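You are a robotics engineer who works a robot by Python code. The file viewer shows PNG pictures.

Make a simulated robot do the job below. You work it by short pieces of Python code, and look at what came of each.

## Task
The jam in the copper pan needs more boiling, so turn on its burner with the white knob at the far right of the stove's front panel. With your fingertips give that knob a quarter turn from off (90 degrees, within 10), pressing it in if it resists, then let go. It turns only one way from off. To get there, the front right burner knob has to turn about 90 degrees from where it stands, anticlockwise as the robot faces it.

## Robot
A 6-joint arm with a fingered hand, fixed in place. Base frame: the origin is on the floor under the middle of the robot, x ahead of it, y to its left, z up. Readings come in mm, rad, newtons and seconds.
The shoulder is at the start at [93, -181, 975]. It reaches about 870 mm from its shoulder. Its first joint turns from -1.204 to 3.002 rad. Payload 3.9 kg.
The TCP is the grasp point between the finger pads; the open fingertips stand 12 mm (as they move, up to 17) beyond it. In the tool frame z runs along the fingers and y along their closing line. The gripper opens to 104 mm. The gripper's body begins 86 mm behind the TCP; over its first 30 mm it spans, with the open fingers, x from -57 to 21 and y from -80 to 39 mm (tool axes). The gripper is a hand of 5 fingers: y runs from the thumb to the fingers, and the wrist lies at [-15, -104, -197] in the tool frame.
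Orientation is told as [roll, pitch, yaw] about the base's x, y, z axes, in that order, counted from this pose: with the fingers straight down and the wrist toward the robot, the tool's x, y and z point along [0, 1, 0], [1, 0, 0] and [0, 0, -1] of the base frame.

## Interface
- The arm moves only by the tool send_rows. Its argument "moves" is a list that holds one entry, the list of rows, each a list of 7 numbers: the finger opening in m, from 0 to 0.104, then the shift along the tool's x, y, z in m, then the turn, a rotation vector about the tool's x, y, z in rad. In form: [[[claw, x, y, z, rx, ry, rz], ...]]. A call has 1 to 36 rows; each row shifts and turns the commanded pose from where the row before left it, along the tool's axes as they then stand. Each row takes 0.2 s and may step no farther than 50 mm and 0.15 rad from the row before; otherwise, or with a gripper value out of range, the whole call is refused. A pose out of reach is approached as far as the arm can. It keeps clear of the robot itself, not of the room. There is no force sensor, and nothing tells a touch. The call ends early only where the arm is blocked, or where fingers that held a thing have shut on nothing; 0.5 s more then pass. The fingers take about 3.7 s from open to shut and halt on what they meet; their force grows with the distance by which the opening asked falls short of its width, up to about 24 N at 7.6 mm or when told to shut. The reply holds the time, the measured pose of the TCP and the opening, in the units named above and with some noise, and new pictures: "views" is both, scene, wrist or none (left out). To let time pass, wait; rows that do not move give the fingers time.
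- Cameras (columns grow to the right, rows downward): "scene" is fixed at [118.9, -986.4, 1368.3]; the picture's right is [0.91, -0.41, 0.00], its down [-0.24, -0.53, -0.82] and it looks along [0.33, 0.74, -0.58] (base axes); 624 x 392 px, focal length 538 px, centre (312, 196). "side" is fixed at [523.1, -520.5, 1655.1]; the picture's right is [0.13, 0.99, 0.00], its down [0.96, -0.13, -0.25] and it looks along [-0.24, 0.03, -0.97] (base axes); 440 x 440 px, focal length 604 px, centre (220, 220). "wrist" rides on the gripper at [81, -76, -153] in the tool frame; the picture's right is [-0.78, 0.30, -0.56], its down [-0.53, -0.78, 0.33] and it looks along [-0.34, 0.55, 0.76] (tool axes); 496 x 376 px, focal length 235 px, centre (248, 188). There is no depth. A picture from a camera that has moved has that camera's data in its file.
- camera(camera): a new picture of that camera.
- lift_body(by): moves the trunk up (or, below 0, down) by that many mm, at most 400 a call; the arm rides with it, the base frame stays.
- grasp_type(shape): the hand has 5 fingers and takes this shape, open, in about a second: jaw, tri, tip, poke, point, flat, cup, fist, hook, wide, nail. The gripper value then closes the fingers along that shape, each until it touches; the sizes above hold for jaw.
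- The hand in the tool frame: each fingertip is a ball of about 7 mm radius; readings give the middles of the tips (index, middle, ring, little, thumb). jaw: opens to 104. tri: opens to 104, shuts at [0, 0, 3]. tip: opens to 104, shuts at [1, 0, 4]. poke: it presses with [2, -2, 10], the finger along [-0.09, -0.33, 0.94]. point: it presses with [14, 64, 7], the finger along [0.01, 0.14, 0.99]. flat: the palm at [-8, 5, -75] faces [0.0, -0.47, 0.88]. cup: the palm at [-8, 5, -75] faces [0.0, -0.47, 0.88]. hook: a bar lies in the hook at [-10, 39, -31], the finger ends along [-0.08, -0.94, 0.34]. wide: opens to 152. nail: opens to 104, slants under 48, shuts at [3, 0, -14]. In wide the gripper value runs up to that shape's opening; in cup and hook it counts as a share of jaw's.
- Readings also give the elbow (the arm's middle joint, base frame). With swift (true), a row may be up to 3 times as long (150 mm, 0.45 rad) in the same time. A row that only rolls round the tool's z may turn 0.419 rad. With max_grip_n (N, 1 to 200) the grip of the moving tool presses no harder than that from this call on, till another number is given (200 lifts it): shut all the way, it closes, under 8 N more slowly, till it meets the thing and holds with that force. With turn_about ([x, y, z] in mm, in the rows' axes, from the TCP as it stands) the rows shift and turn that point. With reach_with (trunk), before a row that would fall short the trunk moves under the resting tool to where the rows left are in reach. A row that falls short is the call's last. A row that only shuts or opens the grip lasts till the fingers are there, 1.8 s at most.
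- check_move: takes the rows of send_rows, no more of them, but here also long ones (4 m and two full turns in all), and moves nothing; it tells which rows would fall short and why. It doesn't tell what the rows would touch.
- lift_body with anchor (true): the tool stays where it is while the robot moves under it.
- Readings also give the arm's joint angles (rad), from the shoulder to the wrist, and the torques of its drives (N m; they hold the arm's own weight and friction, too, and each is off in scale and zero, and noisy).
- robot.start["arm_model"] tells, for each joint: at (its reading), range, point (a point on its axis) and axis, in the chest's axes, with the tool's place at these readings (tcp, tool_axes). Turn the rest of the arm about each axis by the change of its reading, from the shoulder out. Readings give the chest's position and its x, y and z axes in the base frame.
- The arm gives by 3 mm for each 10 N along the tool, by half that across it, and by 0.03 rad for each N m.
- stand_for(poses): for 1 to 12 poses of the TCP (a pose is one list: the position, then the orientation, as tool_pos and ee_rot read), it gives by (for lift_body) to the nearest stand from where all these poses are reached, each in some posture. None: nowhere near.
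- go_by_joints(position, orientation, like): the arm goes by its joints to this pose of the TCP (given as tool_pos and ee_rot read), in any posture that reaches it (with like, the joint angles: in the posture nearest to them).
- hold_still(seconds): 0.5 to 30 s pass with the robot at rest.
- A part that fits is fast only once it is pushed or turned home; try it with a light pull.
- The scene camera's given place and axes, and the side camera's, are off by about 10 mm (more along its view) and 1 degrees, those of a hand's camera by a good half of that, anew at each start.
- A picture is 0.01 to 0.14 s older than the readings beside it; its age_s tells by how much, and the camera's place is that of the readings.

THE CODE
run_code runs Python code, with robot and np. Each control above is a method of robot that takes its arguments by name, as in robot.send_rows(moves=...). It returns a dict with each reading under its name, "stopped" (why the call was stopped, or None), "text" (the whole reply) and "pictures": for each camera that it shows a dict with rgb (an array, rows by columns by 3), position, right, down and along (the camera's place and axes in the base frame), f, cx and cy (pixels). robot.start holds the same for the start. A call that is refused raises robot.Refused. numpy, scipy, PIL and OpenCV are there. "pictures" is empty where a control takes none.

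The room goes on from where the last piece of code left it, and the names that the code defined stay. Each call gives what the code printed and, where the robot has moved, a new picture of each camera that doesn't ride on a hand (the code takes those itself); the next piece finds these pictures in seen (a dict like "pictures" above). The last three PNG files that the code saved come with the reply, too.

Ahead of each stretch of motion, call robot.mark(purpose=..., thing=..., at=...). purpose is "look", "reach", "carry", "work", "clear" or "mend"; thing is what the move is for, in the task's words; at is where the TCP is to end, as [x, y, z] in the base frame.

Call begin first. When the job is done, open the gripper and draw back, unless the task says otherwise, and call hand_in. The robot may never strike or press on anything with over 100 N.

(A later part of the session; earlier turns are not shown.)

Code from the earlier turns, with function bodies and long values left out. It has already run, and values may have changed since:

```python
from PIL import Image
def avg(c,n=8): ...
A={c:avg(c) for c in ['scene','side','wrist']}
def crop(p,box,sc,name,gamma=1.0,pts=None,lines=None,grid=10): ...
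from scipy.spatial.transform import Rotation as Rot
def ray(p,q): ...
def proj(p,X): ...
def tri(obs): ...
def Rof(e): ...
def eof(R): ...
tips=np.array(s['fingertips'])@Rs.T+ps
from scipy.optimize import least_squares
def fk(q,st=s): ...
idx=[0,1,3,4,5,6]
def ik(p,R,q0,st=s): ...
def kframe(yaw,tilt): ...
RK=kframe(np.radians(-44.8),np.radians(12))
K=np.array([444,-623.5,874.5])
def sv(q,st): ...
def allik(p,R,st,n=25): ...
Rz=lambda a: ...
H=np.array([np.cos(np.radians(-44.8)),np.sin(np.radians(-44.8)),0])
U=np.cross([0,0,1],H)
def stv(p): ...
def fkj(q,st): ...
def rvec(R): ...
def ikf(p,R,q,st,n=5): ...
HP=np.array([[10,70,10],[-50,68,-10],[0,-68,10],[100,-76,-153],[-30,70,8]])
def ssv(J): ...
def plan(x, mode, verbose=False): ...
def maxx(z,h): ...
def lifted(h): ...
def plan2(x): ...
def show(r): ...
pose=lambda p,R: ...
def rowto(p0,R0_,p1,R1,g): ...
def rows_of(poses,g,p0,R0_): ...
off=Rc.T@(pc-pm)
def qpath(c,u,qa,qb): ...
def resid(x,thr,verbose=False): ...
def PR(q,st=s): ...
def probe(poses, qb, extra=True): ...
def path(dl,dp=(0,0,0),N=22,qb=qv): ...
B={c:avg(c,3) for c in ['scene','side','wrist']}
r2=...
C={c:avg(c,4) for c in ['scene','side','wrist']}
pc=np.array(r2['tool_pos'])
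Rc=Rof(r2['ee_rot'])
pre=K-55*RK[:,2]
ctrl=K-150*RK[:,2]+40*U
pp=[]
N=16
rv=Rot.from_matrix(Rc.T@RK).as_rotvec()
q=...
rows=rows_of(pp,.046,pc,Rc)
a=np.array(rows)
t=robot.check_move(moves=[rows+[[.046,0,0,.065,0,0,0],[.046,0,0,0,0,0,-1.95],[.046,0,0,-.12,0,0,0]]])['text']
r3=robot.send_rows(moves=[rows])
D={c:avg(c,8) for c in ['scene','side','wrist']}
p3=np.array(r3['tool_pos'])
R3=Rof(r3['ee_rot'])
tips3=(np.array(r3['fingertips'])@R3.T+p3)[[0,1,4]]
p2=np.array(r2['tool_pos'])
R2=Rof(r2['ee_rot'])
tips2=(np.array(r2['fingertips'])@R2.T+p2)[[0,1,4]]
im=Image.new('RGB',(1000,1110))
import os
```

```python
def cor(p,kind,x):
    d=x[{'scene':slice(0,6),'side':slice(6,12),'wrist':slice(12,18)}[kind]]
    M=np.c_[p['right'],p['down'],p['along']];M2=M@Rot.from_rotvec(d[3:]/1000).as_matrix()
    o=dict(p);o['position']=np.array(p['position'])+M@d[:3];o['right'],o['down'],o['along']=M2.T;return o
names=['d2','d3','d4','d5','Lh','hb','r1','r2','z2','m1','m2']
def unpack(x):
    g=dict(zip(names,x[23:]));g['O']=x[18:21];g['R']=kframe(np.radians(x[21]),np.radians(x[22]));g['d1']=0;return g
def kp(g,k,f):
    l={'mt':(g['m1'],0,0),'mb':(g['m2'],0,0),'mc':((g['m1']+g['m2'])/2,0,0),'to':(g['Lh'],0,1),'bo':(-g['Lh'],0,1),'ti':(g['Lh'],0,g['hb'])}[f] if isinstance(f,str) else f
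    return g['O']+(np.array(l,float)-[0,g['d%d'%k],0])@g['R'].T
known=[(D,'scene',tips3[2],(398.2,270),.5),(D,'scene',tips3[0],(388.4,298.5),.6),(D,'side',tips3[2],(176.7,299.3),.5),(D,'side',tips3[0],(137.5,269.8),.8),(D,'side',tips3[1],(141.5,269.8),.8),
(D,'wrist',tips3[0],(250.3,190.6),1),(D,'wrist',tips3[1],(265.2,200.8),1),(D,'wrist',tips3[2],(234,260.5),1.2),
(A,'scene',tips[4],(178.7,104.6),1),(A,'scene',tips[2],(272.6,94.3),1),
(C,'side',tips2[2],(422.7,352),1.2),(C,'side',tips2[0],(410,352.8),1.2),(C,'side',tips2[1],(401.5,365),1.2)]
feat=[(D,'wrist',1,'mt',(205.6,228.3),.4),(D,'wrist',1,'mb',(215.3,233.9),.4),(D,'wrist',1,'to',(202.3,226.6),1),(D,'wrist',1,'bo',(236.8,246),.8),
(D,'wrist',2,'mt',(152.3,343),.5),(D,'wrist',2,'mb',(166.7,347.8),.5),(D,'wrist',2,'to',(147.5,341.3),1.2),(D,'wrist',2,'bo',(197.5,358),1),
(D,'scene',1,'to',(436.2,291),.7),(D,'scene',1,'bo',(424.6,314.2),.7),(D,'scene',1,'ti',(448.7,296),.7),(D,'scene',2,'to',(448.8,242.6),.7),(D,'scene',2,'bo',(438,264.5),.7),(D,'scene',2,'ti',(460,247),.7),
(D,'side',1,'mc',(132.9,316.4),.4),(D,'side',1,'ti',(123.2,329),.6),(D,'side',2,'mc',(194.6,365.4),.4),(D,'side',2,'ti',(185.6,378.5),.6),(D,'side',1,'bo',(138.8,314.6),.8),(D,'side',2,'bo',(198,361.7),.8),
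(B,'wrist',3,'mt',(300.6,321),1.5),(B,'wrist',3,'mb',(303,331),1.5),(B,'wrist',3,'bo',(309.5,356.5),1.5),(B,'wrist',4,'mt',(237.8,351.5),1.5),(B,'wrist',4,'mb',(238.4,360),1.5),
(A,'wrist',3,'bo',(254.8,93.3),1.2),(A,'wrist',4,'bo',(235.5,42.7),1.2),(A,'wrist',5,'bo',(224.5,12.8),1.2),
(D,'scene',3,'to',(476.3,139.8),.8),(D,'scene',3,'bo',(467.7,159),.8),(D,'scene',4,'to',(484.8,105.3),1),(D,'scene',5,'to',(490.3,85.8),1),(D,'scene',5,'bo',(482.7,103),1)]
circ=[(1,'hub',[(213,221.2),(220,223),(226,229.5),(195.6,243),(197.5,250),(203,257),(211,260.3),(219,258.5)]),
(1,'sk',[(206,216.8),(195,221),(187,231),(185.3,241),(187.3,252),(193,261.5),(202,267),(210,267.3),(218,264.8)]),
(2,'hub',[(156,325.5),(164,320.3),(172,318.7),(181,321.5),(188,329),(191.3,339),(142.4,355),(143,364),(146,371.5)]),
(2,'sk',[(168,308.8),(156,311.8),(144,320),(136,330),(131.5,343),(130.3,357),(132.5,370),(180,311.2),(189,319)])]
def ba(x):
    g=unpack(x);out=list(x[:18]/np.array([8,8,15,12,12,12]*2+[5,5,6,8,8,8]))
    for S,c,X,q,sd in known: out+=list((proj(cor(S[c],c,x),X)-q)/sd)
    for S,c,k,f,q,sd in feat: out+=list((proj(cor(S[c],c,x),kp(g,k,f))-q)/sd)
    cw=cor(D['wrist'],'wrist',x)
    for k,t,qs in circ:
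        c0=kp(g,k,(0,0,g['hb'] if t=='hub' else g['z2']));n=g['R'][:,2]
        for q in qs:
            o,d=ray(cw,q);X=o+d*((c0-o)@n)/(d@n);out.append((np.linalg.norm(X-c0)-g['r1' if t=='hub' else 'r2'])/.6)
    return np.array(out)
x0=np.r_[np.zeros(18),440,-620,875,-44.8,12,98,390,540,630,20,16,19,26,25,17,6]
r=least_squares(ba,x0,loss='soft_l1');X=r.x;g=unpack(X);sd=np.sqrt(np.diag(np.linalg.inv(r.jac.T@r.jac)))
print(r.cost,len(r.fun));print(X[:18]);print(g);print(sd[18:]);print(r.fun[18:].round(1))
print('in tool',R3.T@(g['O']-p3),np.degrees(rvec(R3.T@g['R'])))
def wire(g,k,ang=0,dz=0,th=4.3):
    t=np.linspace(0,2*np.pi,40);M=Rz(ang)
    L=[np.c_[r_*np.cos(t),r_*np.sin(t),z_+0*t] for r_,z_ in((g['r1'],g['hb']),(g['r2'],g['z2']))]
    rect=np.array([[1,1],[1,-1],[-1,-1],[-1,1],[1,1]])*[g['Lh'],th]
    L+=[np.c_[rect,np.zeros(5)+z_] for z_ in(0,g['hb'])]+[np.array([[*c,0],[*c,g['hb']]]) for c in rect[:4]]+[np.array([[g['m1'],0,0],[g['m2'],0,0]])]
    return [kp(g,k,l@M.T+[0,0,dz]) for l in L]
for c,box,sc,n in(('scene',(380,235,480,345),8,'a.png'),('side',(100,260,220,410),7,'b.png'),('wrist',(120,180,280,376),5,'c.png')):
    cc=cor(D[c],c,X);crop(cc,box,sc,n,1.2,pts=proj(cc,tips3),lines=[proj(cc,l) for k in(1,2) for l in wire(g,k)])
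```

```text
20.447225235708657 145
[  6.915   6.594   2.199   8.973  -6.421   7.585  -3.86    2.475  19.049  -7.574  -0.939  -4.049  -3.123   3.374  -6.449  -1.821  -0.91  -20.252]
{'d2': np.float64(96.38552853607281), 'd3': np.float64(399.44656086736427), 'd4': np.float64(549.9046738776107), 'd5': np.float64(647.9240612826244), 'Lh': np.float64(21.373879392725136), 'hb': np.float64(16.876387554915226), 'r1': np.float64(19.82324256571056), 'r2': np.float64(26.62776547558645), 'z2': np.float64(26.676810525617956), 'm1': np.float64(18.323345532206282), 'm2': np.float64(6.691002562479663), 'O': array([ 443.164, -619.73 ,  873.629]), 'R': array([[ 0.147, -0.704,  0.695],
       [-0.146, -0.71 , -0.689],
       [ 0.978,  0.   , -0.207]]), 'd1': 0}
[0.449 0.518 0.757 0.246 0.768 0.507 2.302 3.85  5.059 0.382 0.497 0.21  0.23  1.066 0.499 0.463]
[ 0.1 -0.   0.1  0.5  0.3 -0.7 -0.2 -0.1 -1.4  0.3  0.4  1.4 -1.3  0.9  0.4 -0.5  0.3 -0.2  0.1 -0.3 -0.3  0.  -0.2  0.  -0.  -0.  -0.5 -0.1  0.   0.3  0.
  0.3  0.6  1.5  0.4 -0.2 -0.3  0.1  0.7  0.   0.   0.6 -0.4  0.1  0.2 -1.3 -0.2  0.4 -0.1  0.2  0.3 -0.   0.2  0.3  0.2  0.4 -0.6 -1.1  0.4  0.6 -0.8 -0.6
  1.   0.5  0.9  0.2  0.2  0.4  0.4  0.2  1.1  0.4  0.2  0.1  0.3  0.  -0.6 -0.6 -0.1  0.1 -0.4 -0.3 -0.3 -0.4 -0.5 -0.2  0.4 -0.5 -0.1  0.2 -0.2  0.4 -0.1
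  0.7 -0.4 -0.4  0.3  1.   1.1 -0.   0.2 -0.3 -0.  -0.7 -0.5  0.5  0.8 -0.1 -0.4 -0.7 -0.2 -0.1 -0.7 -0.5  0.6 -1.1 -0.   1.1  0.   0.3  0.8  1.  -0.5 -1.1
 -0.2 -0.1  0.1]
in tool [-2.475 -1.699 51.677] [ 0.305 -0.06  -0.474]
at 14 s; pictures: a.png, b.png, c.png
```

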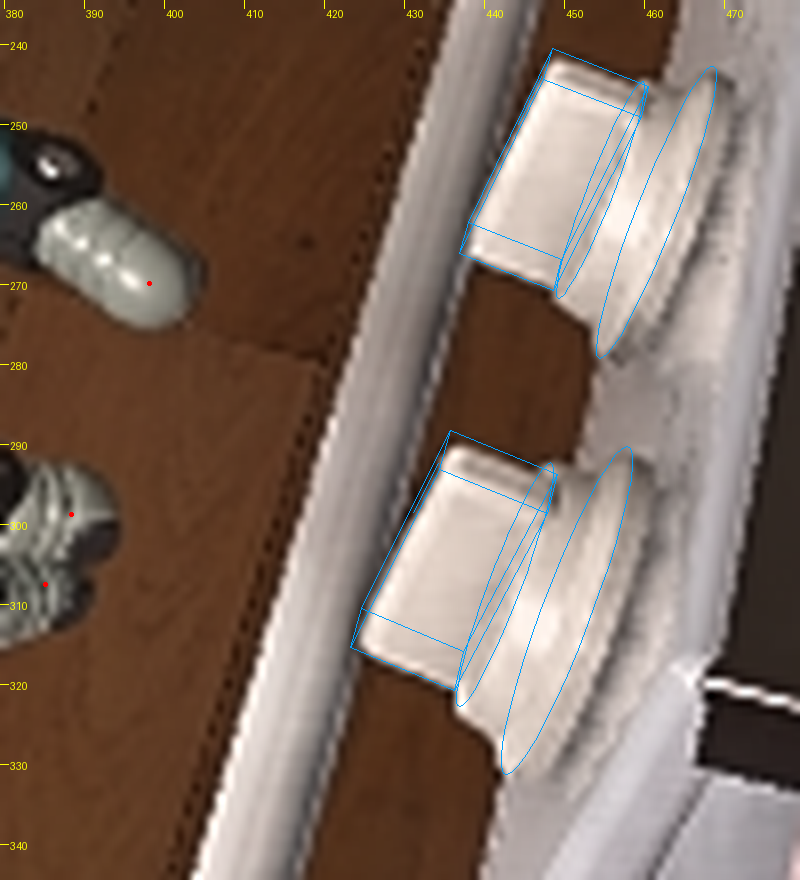

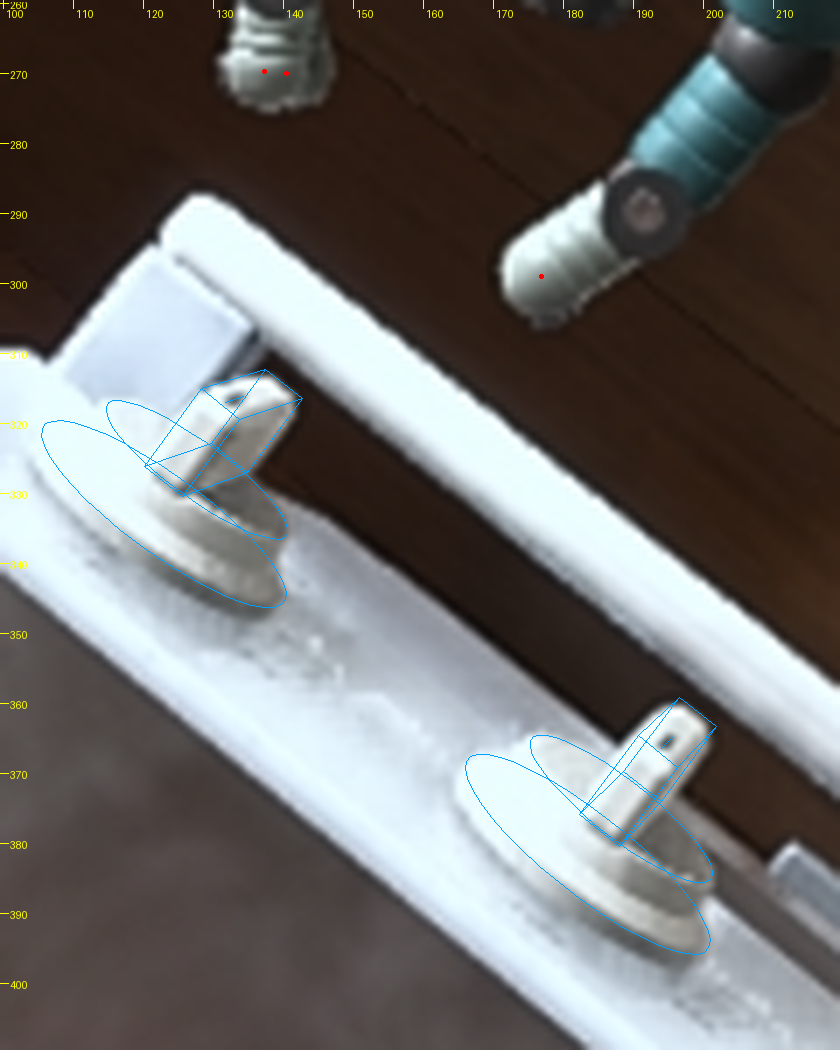

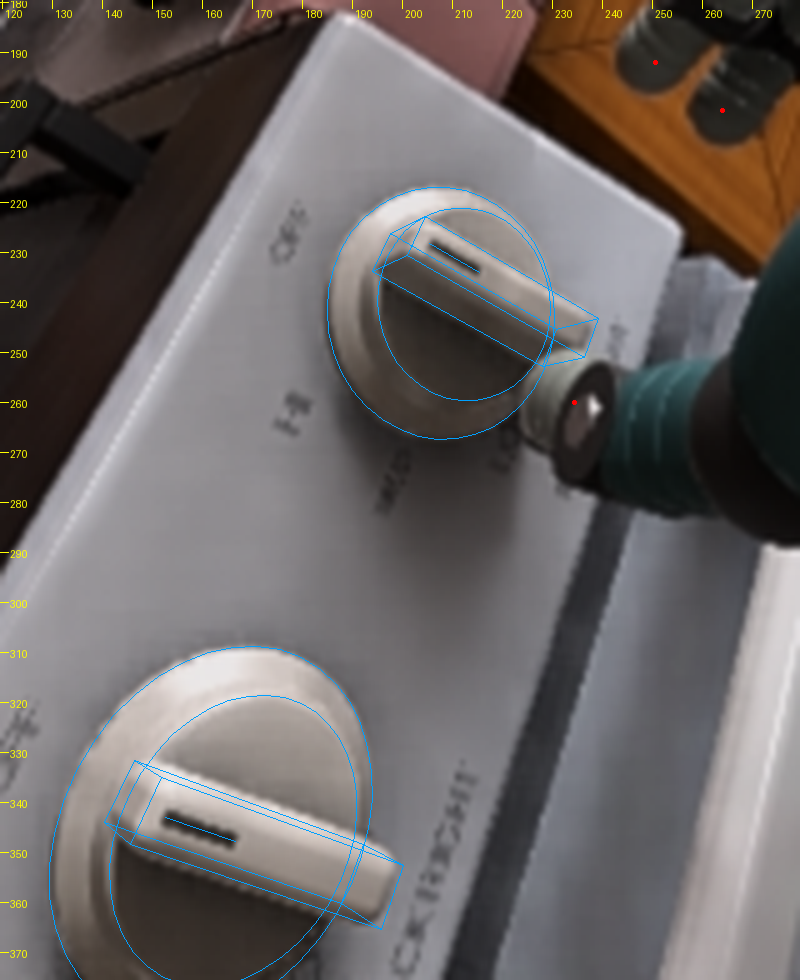

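```python
RK=g['R'];O=g['O'];G=O+RK@np.array([.3,.5,4.8])
robot.mark(purpose='reach',thing='front right burner knob',at=[float(v) for v in G])
rv=Rot.from_matrix(R3.T@RK).as_rotvec()
us=[.25,.55,.78,.93,1]
pp=[(p3+(G-p3)*u,R3@Rot.from_rotvec(rv*u).as_matrix()) for u in us]
rows=rows_of(pp,[.040,.034,.028,.022,.022],p3,R3)+[[0,0,0,0,0,0,0]]
r4=robot.send_rows(moves=[rows]);show(r4)
def rel(r):
    p=np.array(r['tool_pos']);R=Rof(r['ee_rot']);print('TCP in knob frame',RK.T@(p-O),'turn',np.degrees(Rot.from_matrix(RK.T@R).as_rotvec()))
rel(r4)
def look(r,ang=0,dz=0,w=True):
    S={c:avg(c,6) for c in ['scene','side','wrist']}
    tp=(np.array(r['fingertips'])@Rof(r['ee_rot']).T+r['tool_pos'])[[0,1,4]]
    for c,hw,sc,n in(('scene',40,10,'a.png'),('side',40,10,'b.png'),('wrist',66,6,'c.png')):
        cc=cor(S[c],c,X);m=proj(cc,O+10*RK[:,2]).round().astype(int)
        crop(cc,(m[0]-hw,m[1]-hw,m[0]+hw,m[1]+hw),sc,n,1.3,pts=proj(cc,tp),lines=[proj(cc,l) for l in wire(g,1,ang,dz)] if w else None)
    return S
E=look(r4)
```

```text
stopped None
  t 16.6
  tool_pos [445.7, -623.1, 872.9]
  ee_rot [1.361, -0.006, -2.35]
  opening 9.0
  fingertips [[5.3, 8.2, 3.0], [-14.1, 7.5, 3.5], [-25.3, -7.0, -61.7], [-36.4, -7.3, -68.7], [-0.3, -11.2, 2.3]]
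  joint angles [0.115, 0.782, 0.0, 1.649, 2.522, 1.51, -0.243]
  joint torques [7.64, 9.93, 0.08, 5.07, -0.15, -0.51, -0.14]
  chest position [-10.4, -5.0, 1189.1]
  chest axes [[0.9974, 0.0002, -0.0718], [0.0001, 1.0, 0.0039], [0.0718, -0.0039, 0.9974]]
TCP in knob frame [0.152 0.607 4.234] turn [ 0.045 -0.055 -0.361]
at 17 s; pictures: scene, side, a.png, b.png, c.png
```

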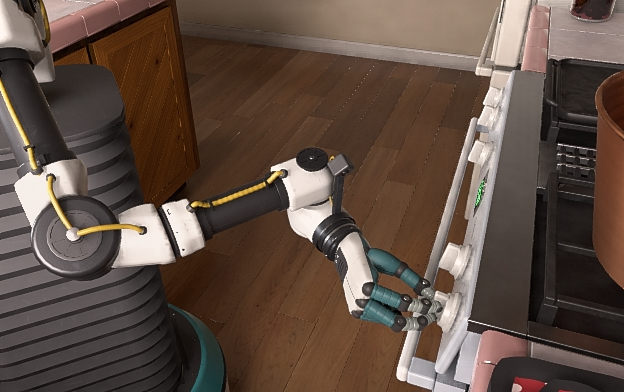

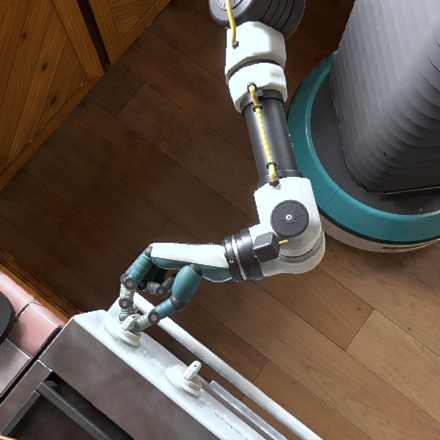

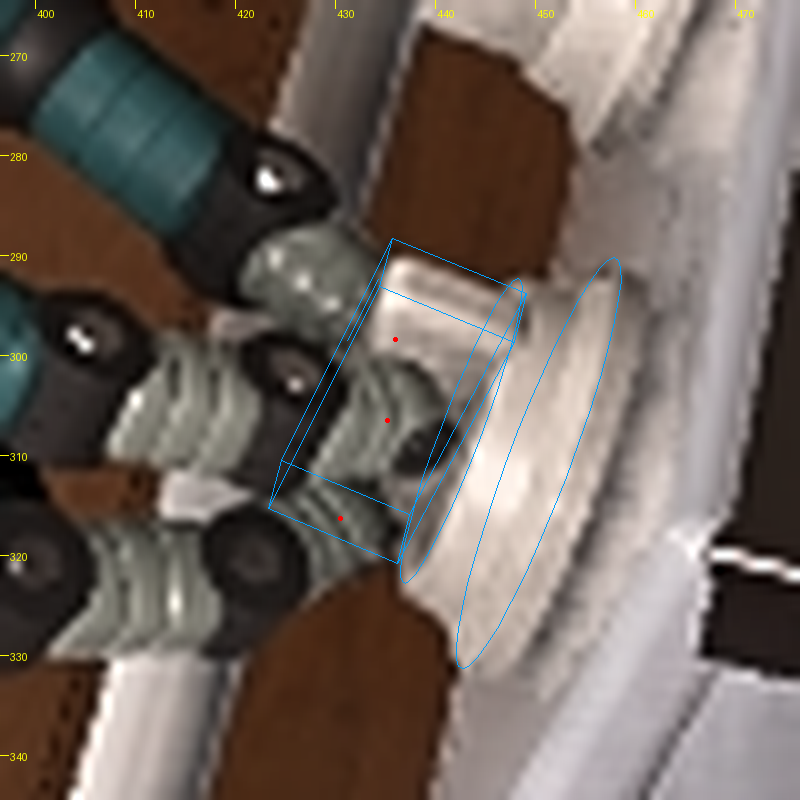

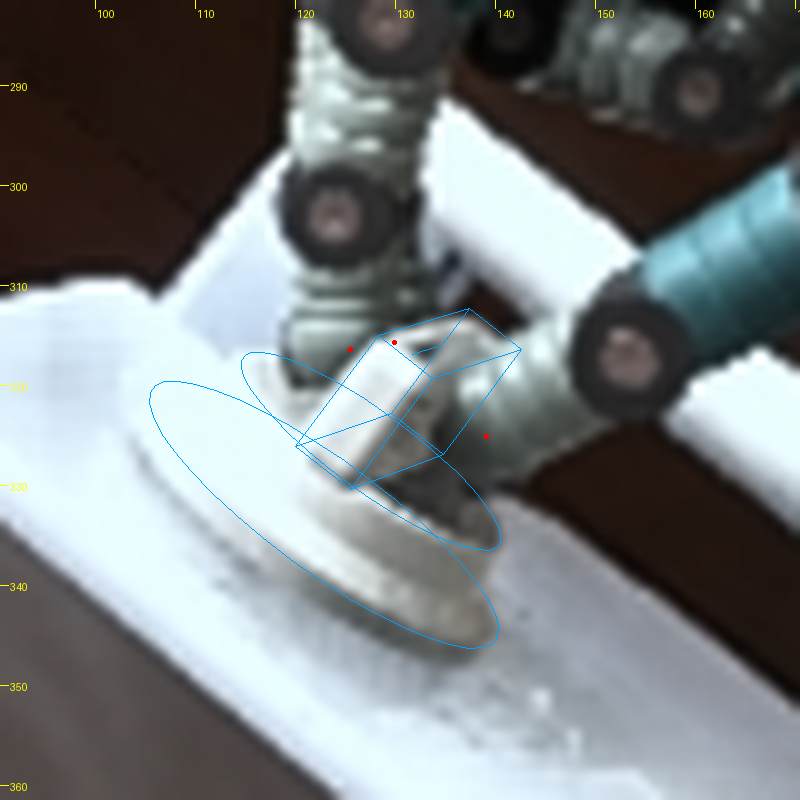

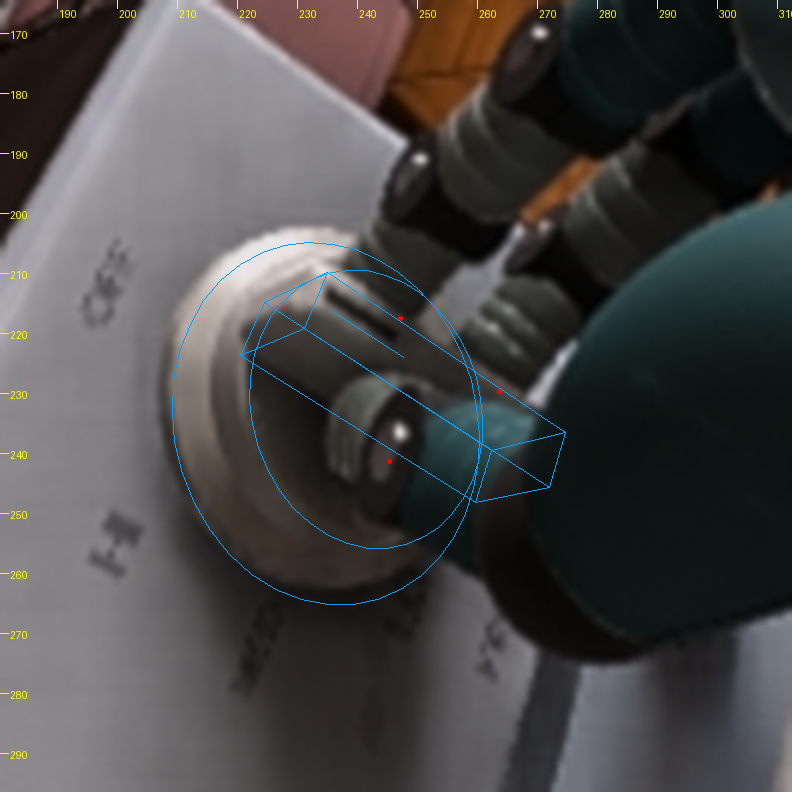

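```python
robot.mark(purpose='work',thing='front right burner knob',at=[float(v) for v in G+5*RK[:,2]])
r5=robot.send_rows(moves=[[[0,0,0,.0025,0,0,0]]*2]);show(r5);rel(r5)
def force(ra,rb):
    J=fkj(np.array(rb['joint angles']),rb)[3].copy();J[:3]*=.3
    dt=(np.array(rb['joint torques'])-ra['joint torques'])[idx]
    print('force on knob (knob axes)',RK.T@np.linalg.lstsq(J[:3].T,dt,rcond=None)[0])
force(r4,r5)
F=look(r5)
```

```text
stopped None
  t 17.5
  tool_pos [444.3, -624.9, 871.3]
  ee_rot [1.36, -0.003, -2.353]
  opening 7.7
  fingertips [[7.5, 7.3, 3.0], [-5.1, 7.3, 3.5], [-25.1, -4.5, -64.7], [-37.6, -6.3, -70.0], [0.6, -10.3, 1.0]]
  joint angles [0.12, 0.777, 0.0, 1.635, 2.522, 1.501, -0.241]
  joint torques [9.55, 12.92, 0.06, 4.53, -0.66, -1.28, -0.16]
  chest position [-12.2, -3.9, 1188.8]
  chest axes [[0.9975, 0.0001, -0.071], [0.0001, 1.0, 0.0028], [0.071, -0.0028, 0.9975]]
TCP in knob frame [-1.357  2.871  4.833] turn [-0.087 -0.113 -0.157]
force on knob (knob axes) [2.765 1.643 8.769]
at 18 s; pictures: scene, side, a.png, b.png, c.png
```

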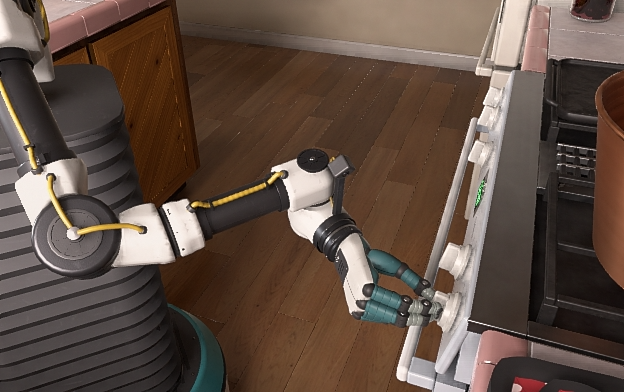

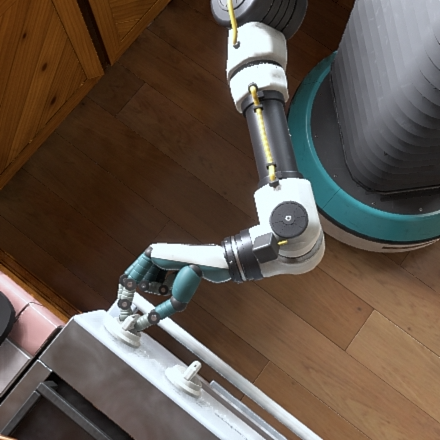

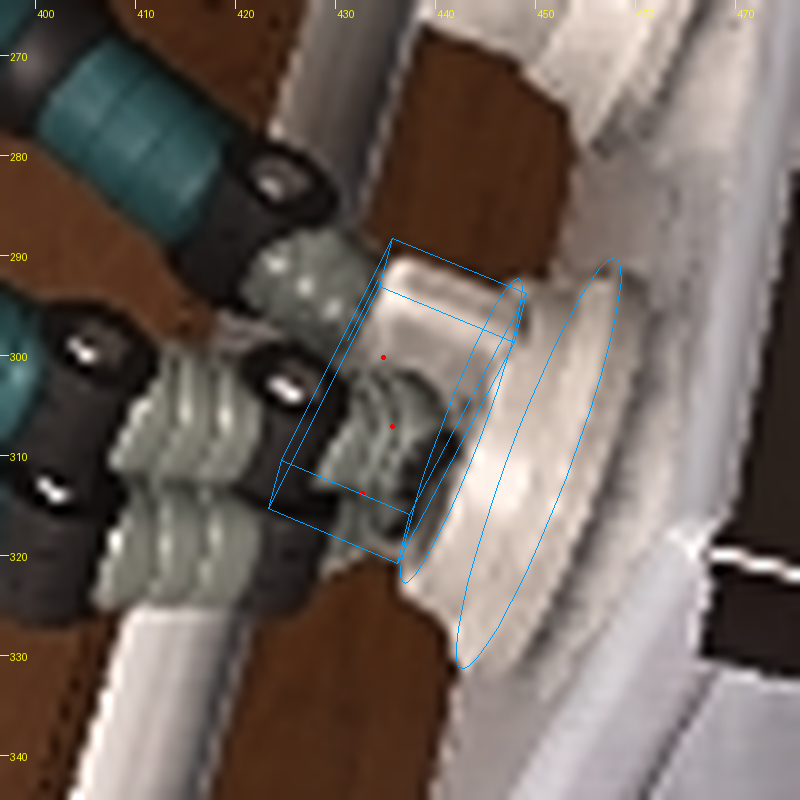

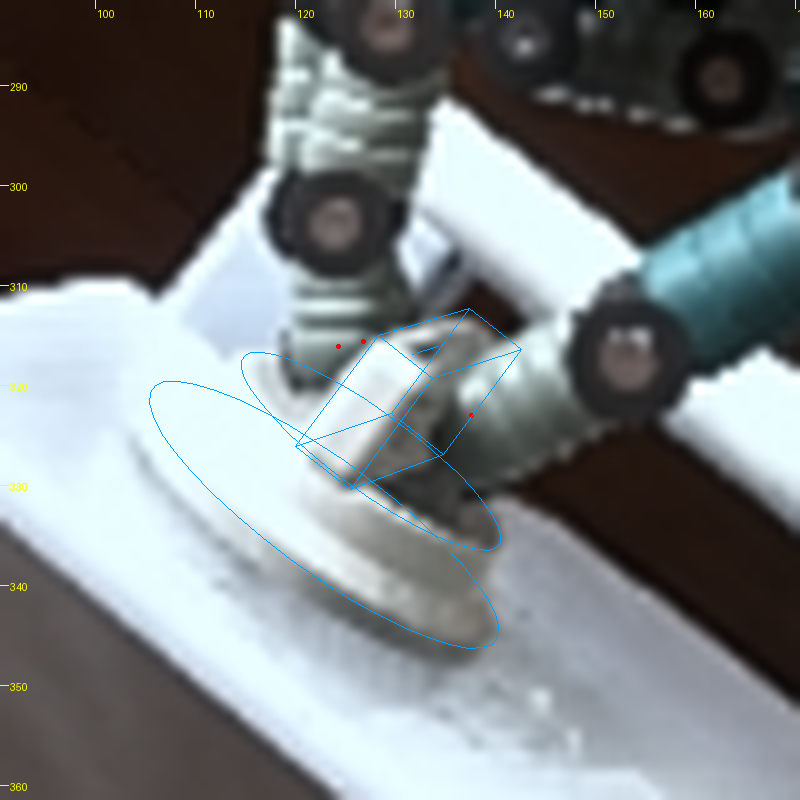

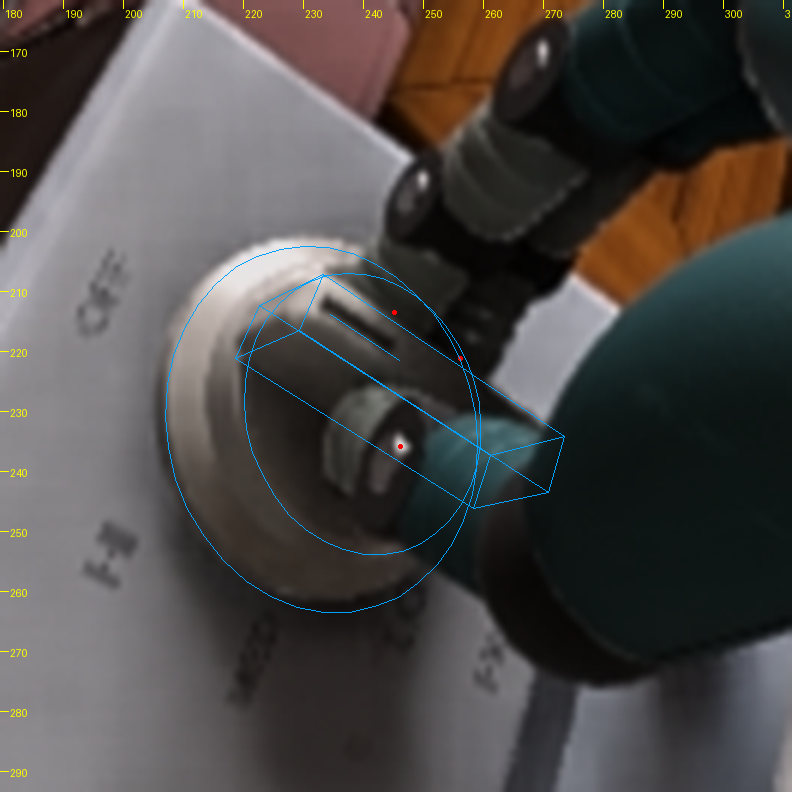

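```python
from scipy.ndimage import shift as ndshift
def sh(S1,S2,c,box):
    a=S1[c]['rgb'].mean(2);b=S2[c]['rgb'].mean(2);x0,y0,x1,y1=box
    f=lambda d:(ndshift(a[y0-6:y1+6,x0-6:x1+6],(d[1],d[0]),order=3)[6:-6,6:-6]*d[2]-b[y0:y1,x0:x1]).ravel()
    return least_squares(f,[0.01,0.01,1],diff_step=None).x
for S in (E,F):print(sh(D,S,'scene',(433,287,446,293)),sh(D,S,'scene',(451,290,463,318)),sh(D,S,'side',(118,337,141,350)))
def turnrows(deg,n,dz=0): return [[0,0,0,dz/1000/n,0,0,float(np.radians(deg)/n)]]*n
r6=robot.send_rows(moves=[turnrows(-20,3)],turn_about=[0,-1,0]);show(r6);rel(r6);force(r4,r6)
S6=look(r6,-20)
```

```text
[0.036 0.027 1.006] [ 0.044 -0.093  0.988] [0.218 0.093 1.022]
[0.04  0.046 1.008] [ 0.051 -0.107  0.987] [0.213 0.089 1.023]
  stopped None
  t 18.7
  tool_pos [444.9, -623.5, 873.4]
  ee_rot [1.35, -0.341, -2.277]
  opening 7.6
  fingertips [[9.3, 7.1, 3.3], [-8.8, 9.3, 4.2], [-25.3, -4.1, -65.6], [-36.8, -5.6, -71.4], [-1.3, -10.8, 1.3]]
  joint angles [0.077, 0.723, 0.0, 1.613, 2.26, 1.407, -0.433]
  joint torques [8.5, 11.75, 0.03, 3.49, -0.4, -0.94, -0.26]
  chest position [-12.3, -3.6, 1188.9]
  chest axes [[0.9975, 0.0002, -0.0708], [-0.0001, 1.0, 0.0024], [0.0708, -0.0024, 0.9975]]
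TCP in knob frame [0.582 1.454 3.85 ] turn [ -0.001   0.055 -19.988]
force on knob (knob axes) [0.418 2.313 9.266]
at 19 s; pictures: scene, side, a.png, b.png, c.png
```

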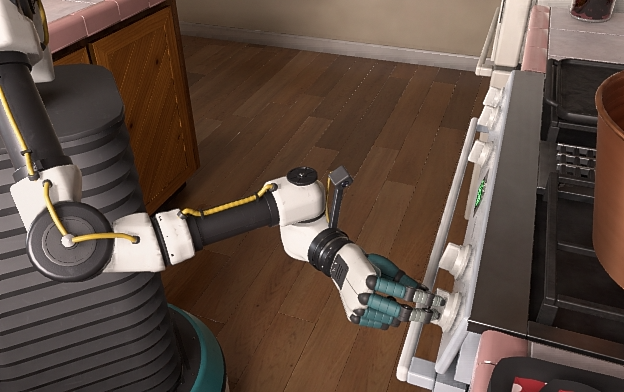

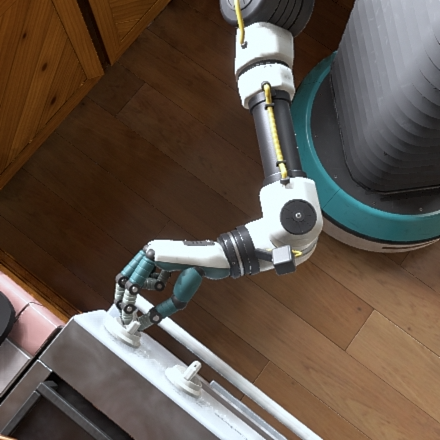

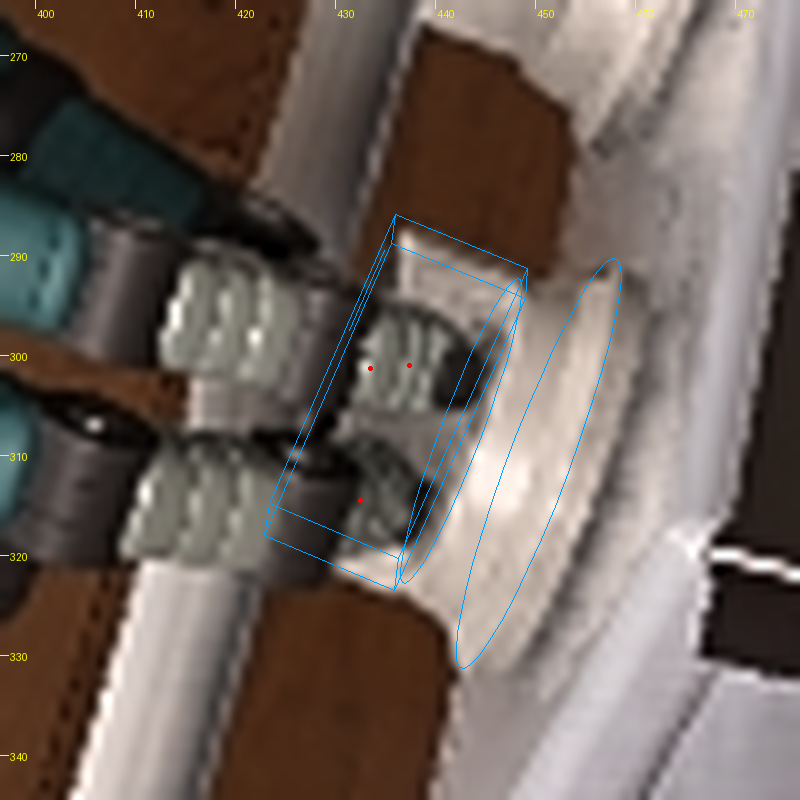

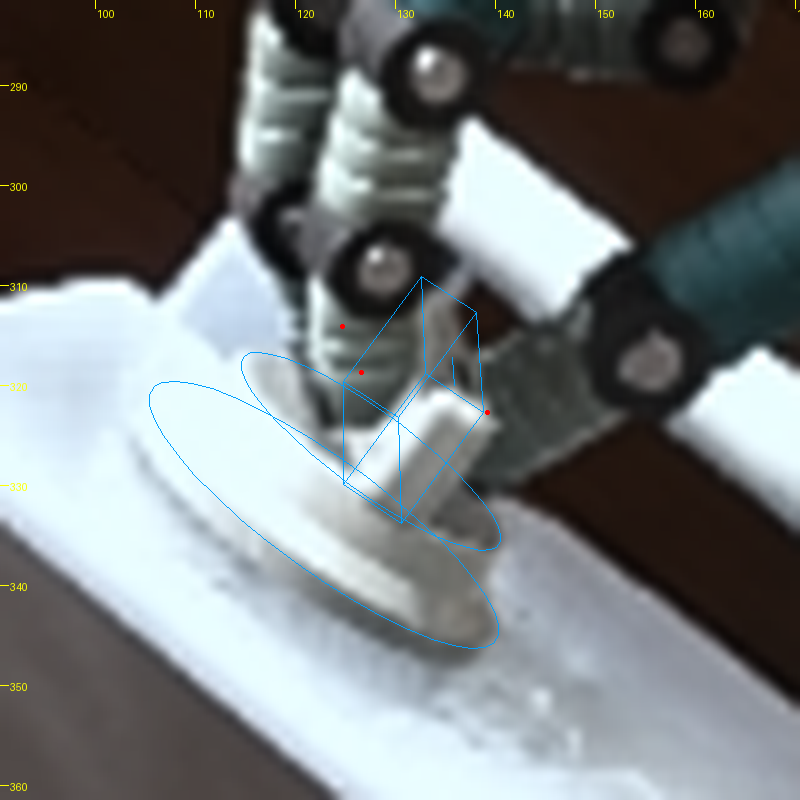

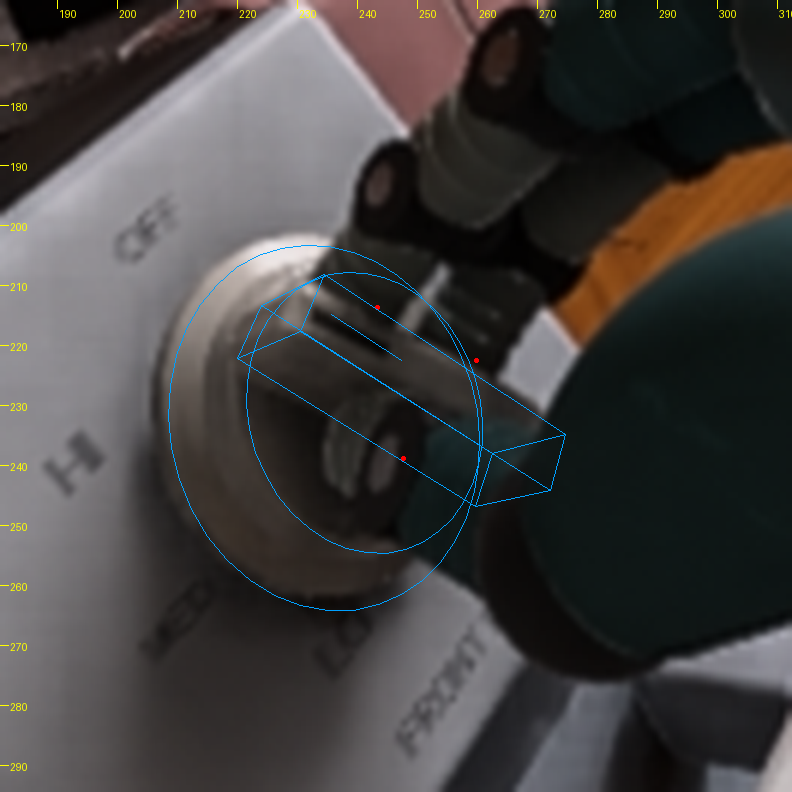

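```python
robot.mark(purpose='work',thing='front right burner knob',at=[float(v) for v in G])
r7=robot.send_rows(moves=[turnrows(-66,8,-2.5)],turn_about=[0,-1,0]);show(r7);rel(r7)
S7=look(r7,-90)
```

```text
stopped None
  t 20.6
  tool_pos [446.0, -623.6, 871.6]
  ee_rot [0.31, -1.349, -1.096]
  opening 7.0
  fingertips [[9.8, 8.5, 3.6], [-7.0, 8.2, 3.7], [-25.3, -4.1, -65.6], [-36.8, -5.6, -71.4], [1.2, -10.2, 2.0]]
  joint angles [-0.14, 0.768, 0.0, 1.552, 1.646, 1.03, -0.899]
  joint torques [5.67, 12.84, 0.09, 3.35, -0.88, 0.14, -0.12]
  chest position [-11.4, -3.8, 1189.3]
  chest axes [[0.9975, 0.0003, -0.0711], [-0.0001, 1.0, 0.0032], [0.0711, -0.0032, 0.9975]]
TCP in knob frame [-1.003  0.75   5.056] turn [  0.212   0.005 -86.095]
at 21 s; pictures: scene, side, a.png, b.png, c.png
```

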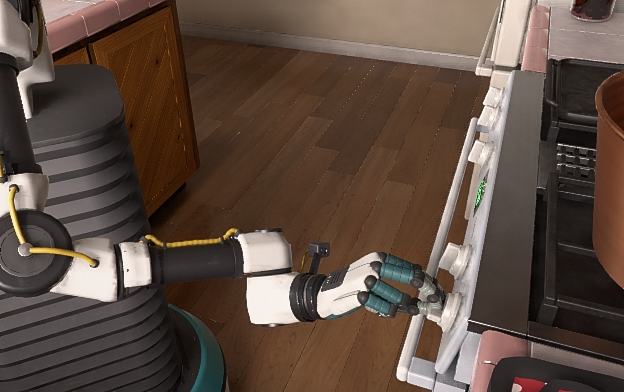

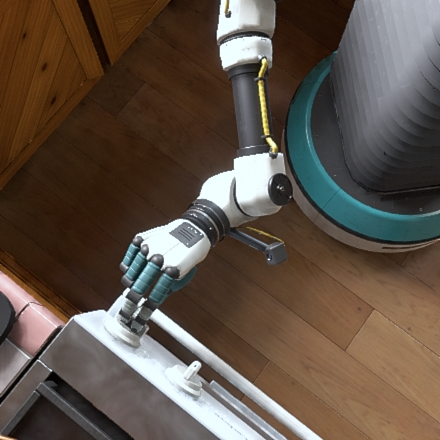

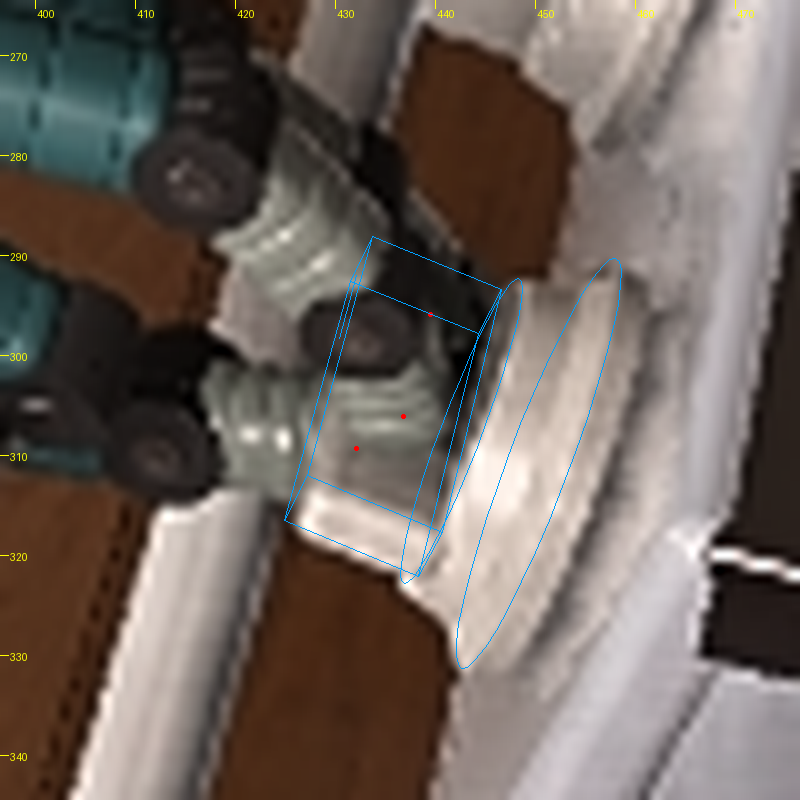

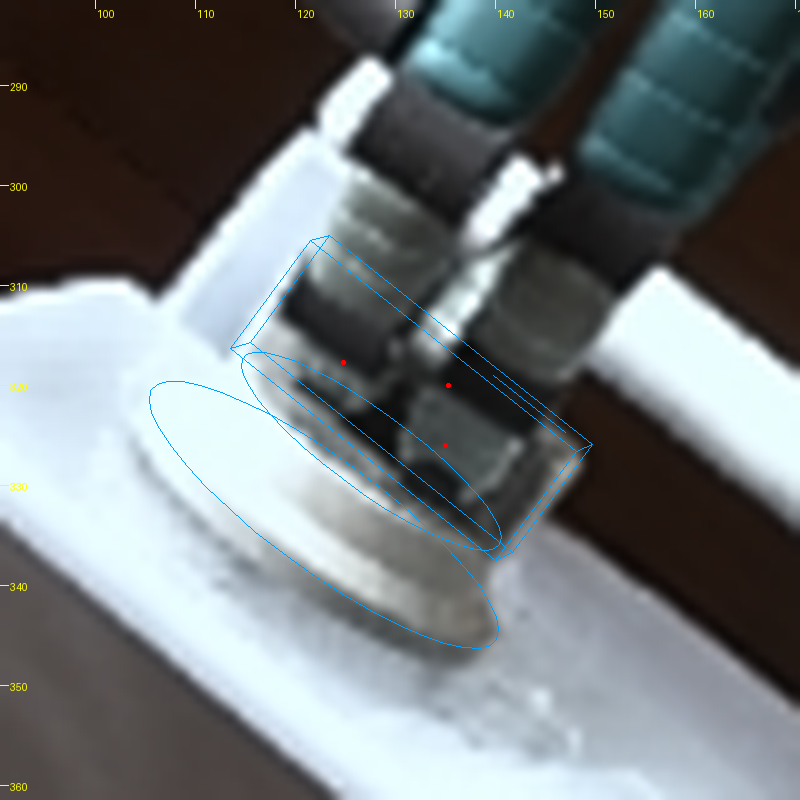

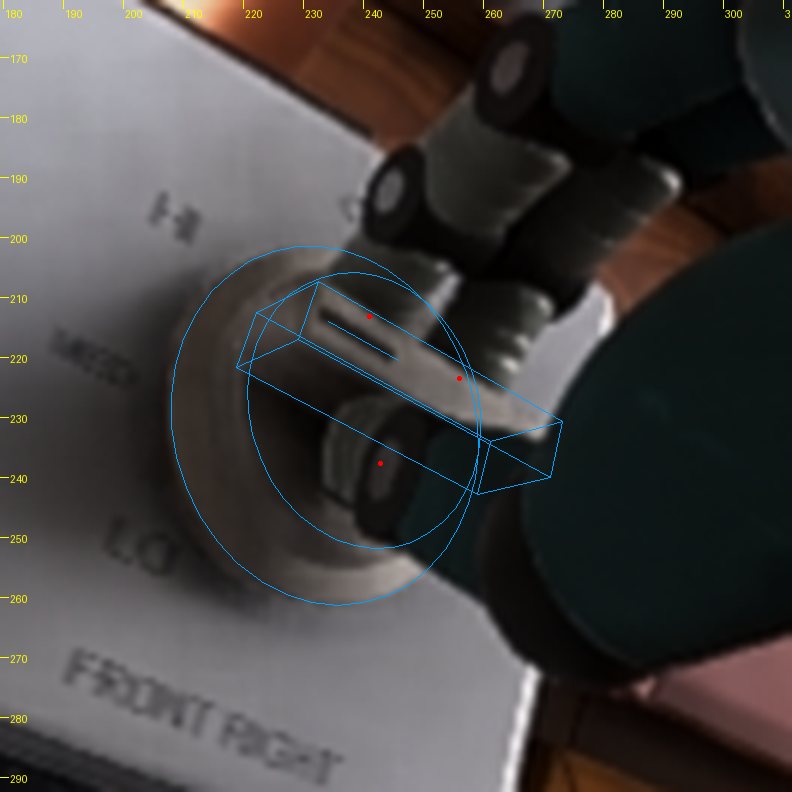

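```python
robot.mark(purpose='clear',thing='front right burner knob',at=[float(v) for v in G-128*RK[:,2]])
rows=[[.026,0,0,0,0,0,0]]+[[g_,0,0,-d,0,0,0] for g_,d in((.032,.012),(.038,.026),(.044,.036),(.05,.036),(.056,.02))]
t=robot.check_move(moves=[rows])['text'];print(t);assert t.startswith('every')
r8=robot.send_rows(moves=[rows]);show(r8);rel(r8)
S8=look(r8,-90)
cc=cor(S8['wrist'],'wrist',X);crop(cc,(90,160,250,300),7,'c.png',.8)
```

```text
every row is in reach
fingertips at the last pose, as now bent (base frame): [[367.0, -531.0, 907.0], [354.0, -544.0, 906.0], [293.0, -506.0, 907.0], [281.0, -511.0, 906.0], [358.0, -533.0, 888.0]]
  stopped None
  t 23.8
  tool_pos [360.3, -535.5, 900.1]
  ee_rot [0.29, -1.35, -1.078]
  opening 54.4
  fingertips [[8.7, 34.7, 3.8], [-7.5, 35.2, 3.9], [-25.3, -6.8, -55.7], [-36.2, -8.5, -60.5], [0.6, -35.8, 3.1]]
  joint angles [-0.548, 0.888, 0.0, 2.042, 1.758, 1.372, -1.08]
  joint torques [2.36, 9.35, 0.07, 3.95, -1.41, 0.37, -0.04]
  chest position [-11.2, -4.2, 1189.8]
  chest axes [[0.9974, 0.0002, -0.0714], [0.0, 1.0, 0.0037], [0.0714, -0.0037, 0.9974]]
TCP in knob frame [   1.402   -1.452 -121.07 ] turn [  0.117  -0.116 -86.329]
at 24 s; pictures: scene, side, a.png, b.png, c.png
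```

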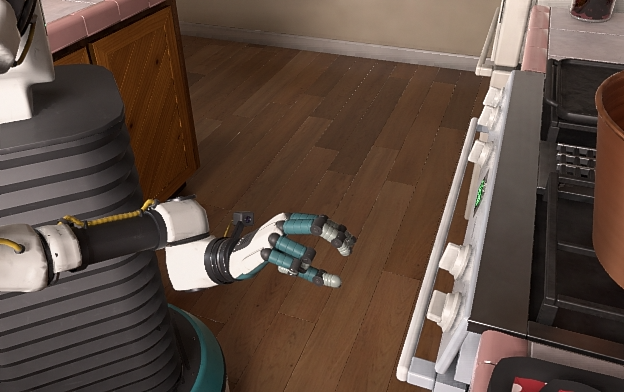

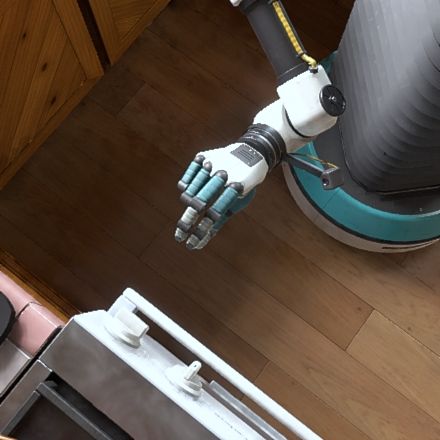

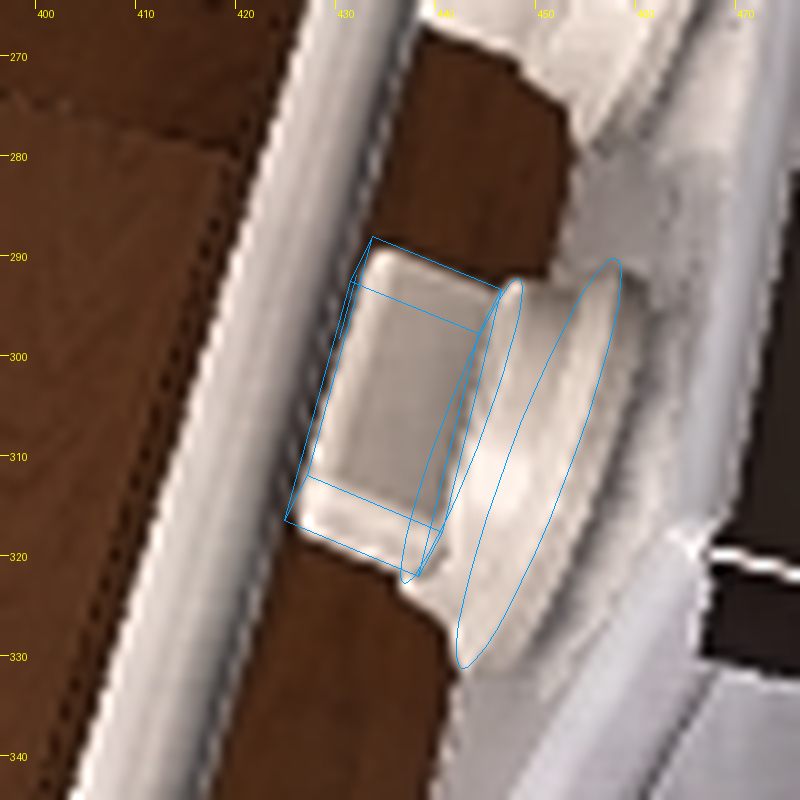

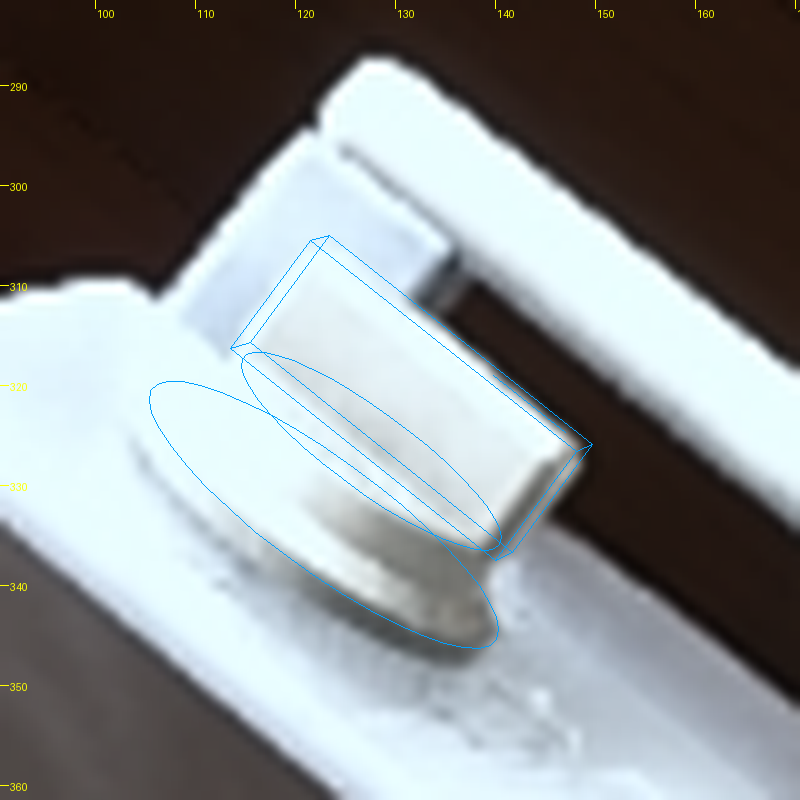

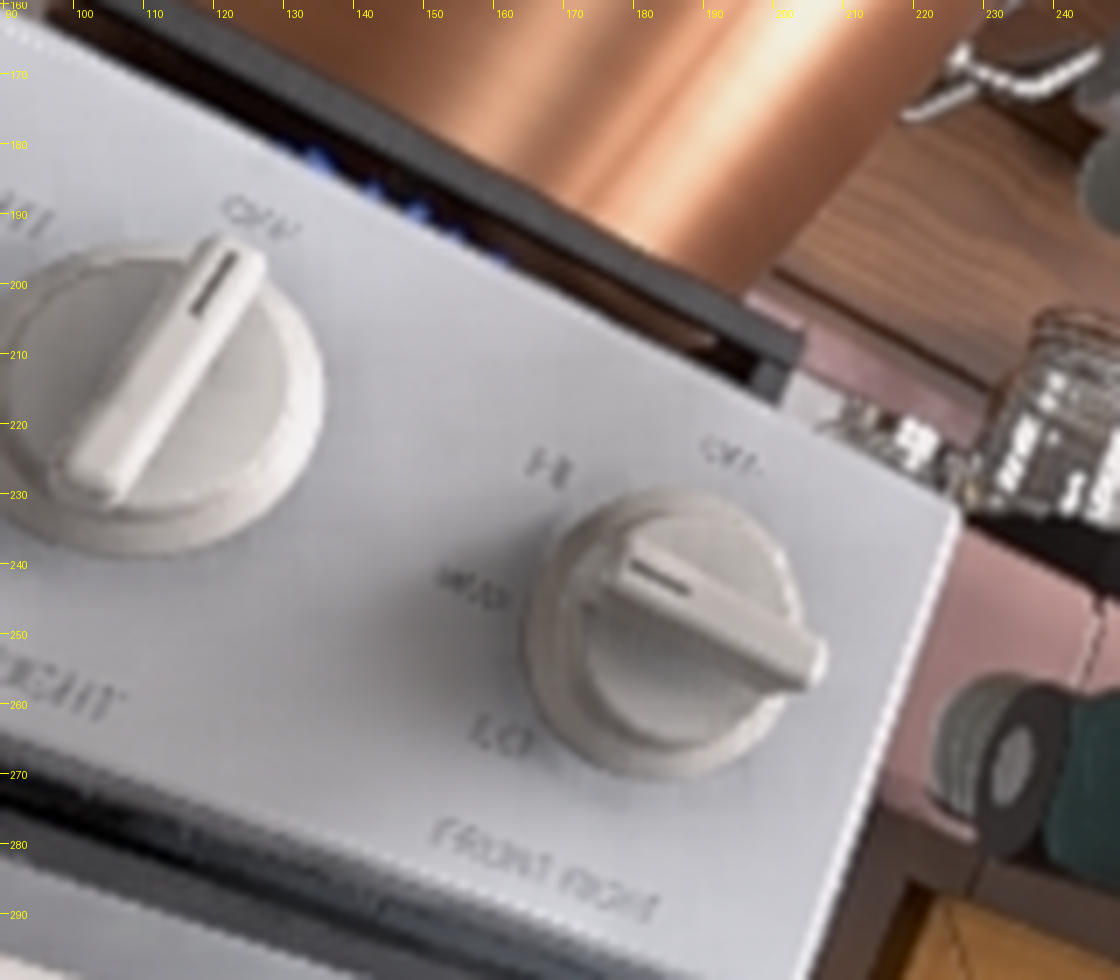

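```python
def onface(q):
    o,d=ray(cc,q);n=RK[:,2];return RK.T@(o+d*((O-o)@n)/(d@n)-O)
for nm,a,b in(('front right: mark',(179.7,240.2),(188,244.2)),('front right: blade',(179.7,240.2),(206.8,254.2)),('back right: mark',(122.7,195.7),(117.2,204.2)),('back right: blade',(122.7,195.7),(102,228.5))):
    v=onface(a)-onface(b);print(nm,np.degrees(np.arctan2(-v[1],v[0])).round(1))
im=np.concatenate([A['scene']['rgb'][:,380:],S8['scene']['rgb'][:,380:]],1);crop(im,(0,0,im.shape[1],392),2,'a.png',grid=0)
```

```text
front right: mark 89.5
front right: blade 87.9
back right: mark 0.6
back right: blade 1.2
at 24 s; pictures: a.png
```

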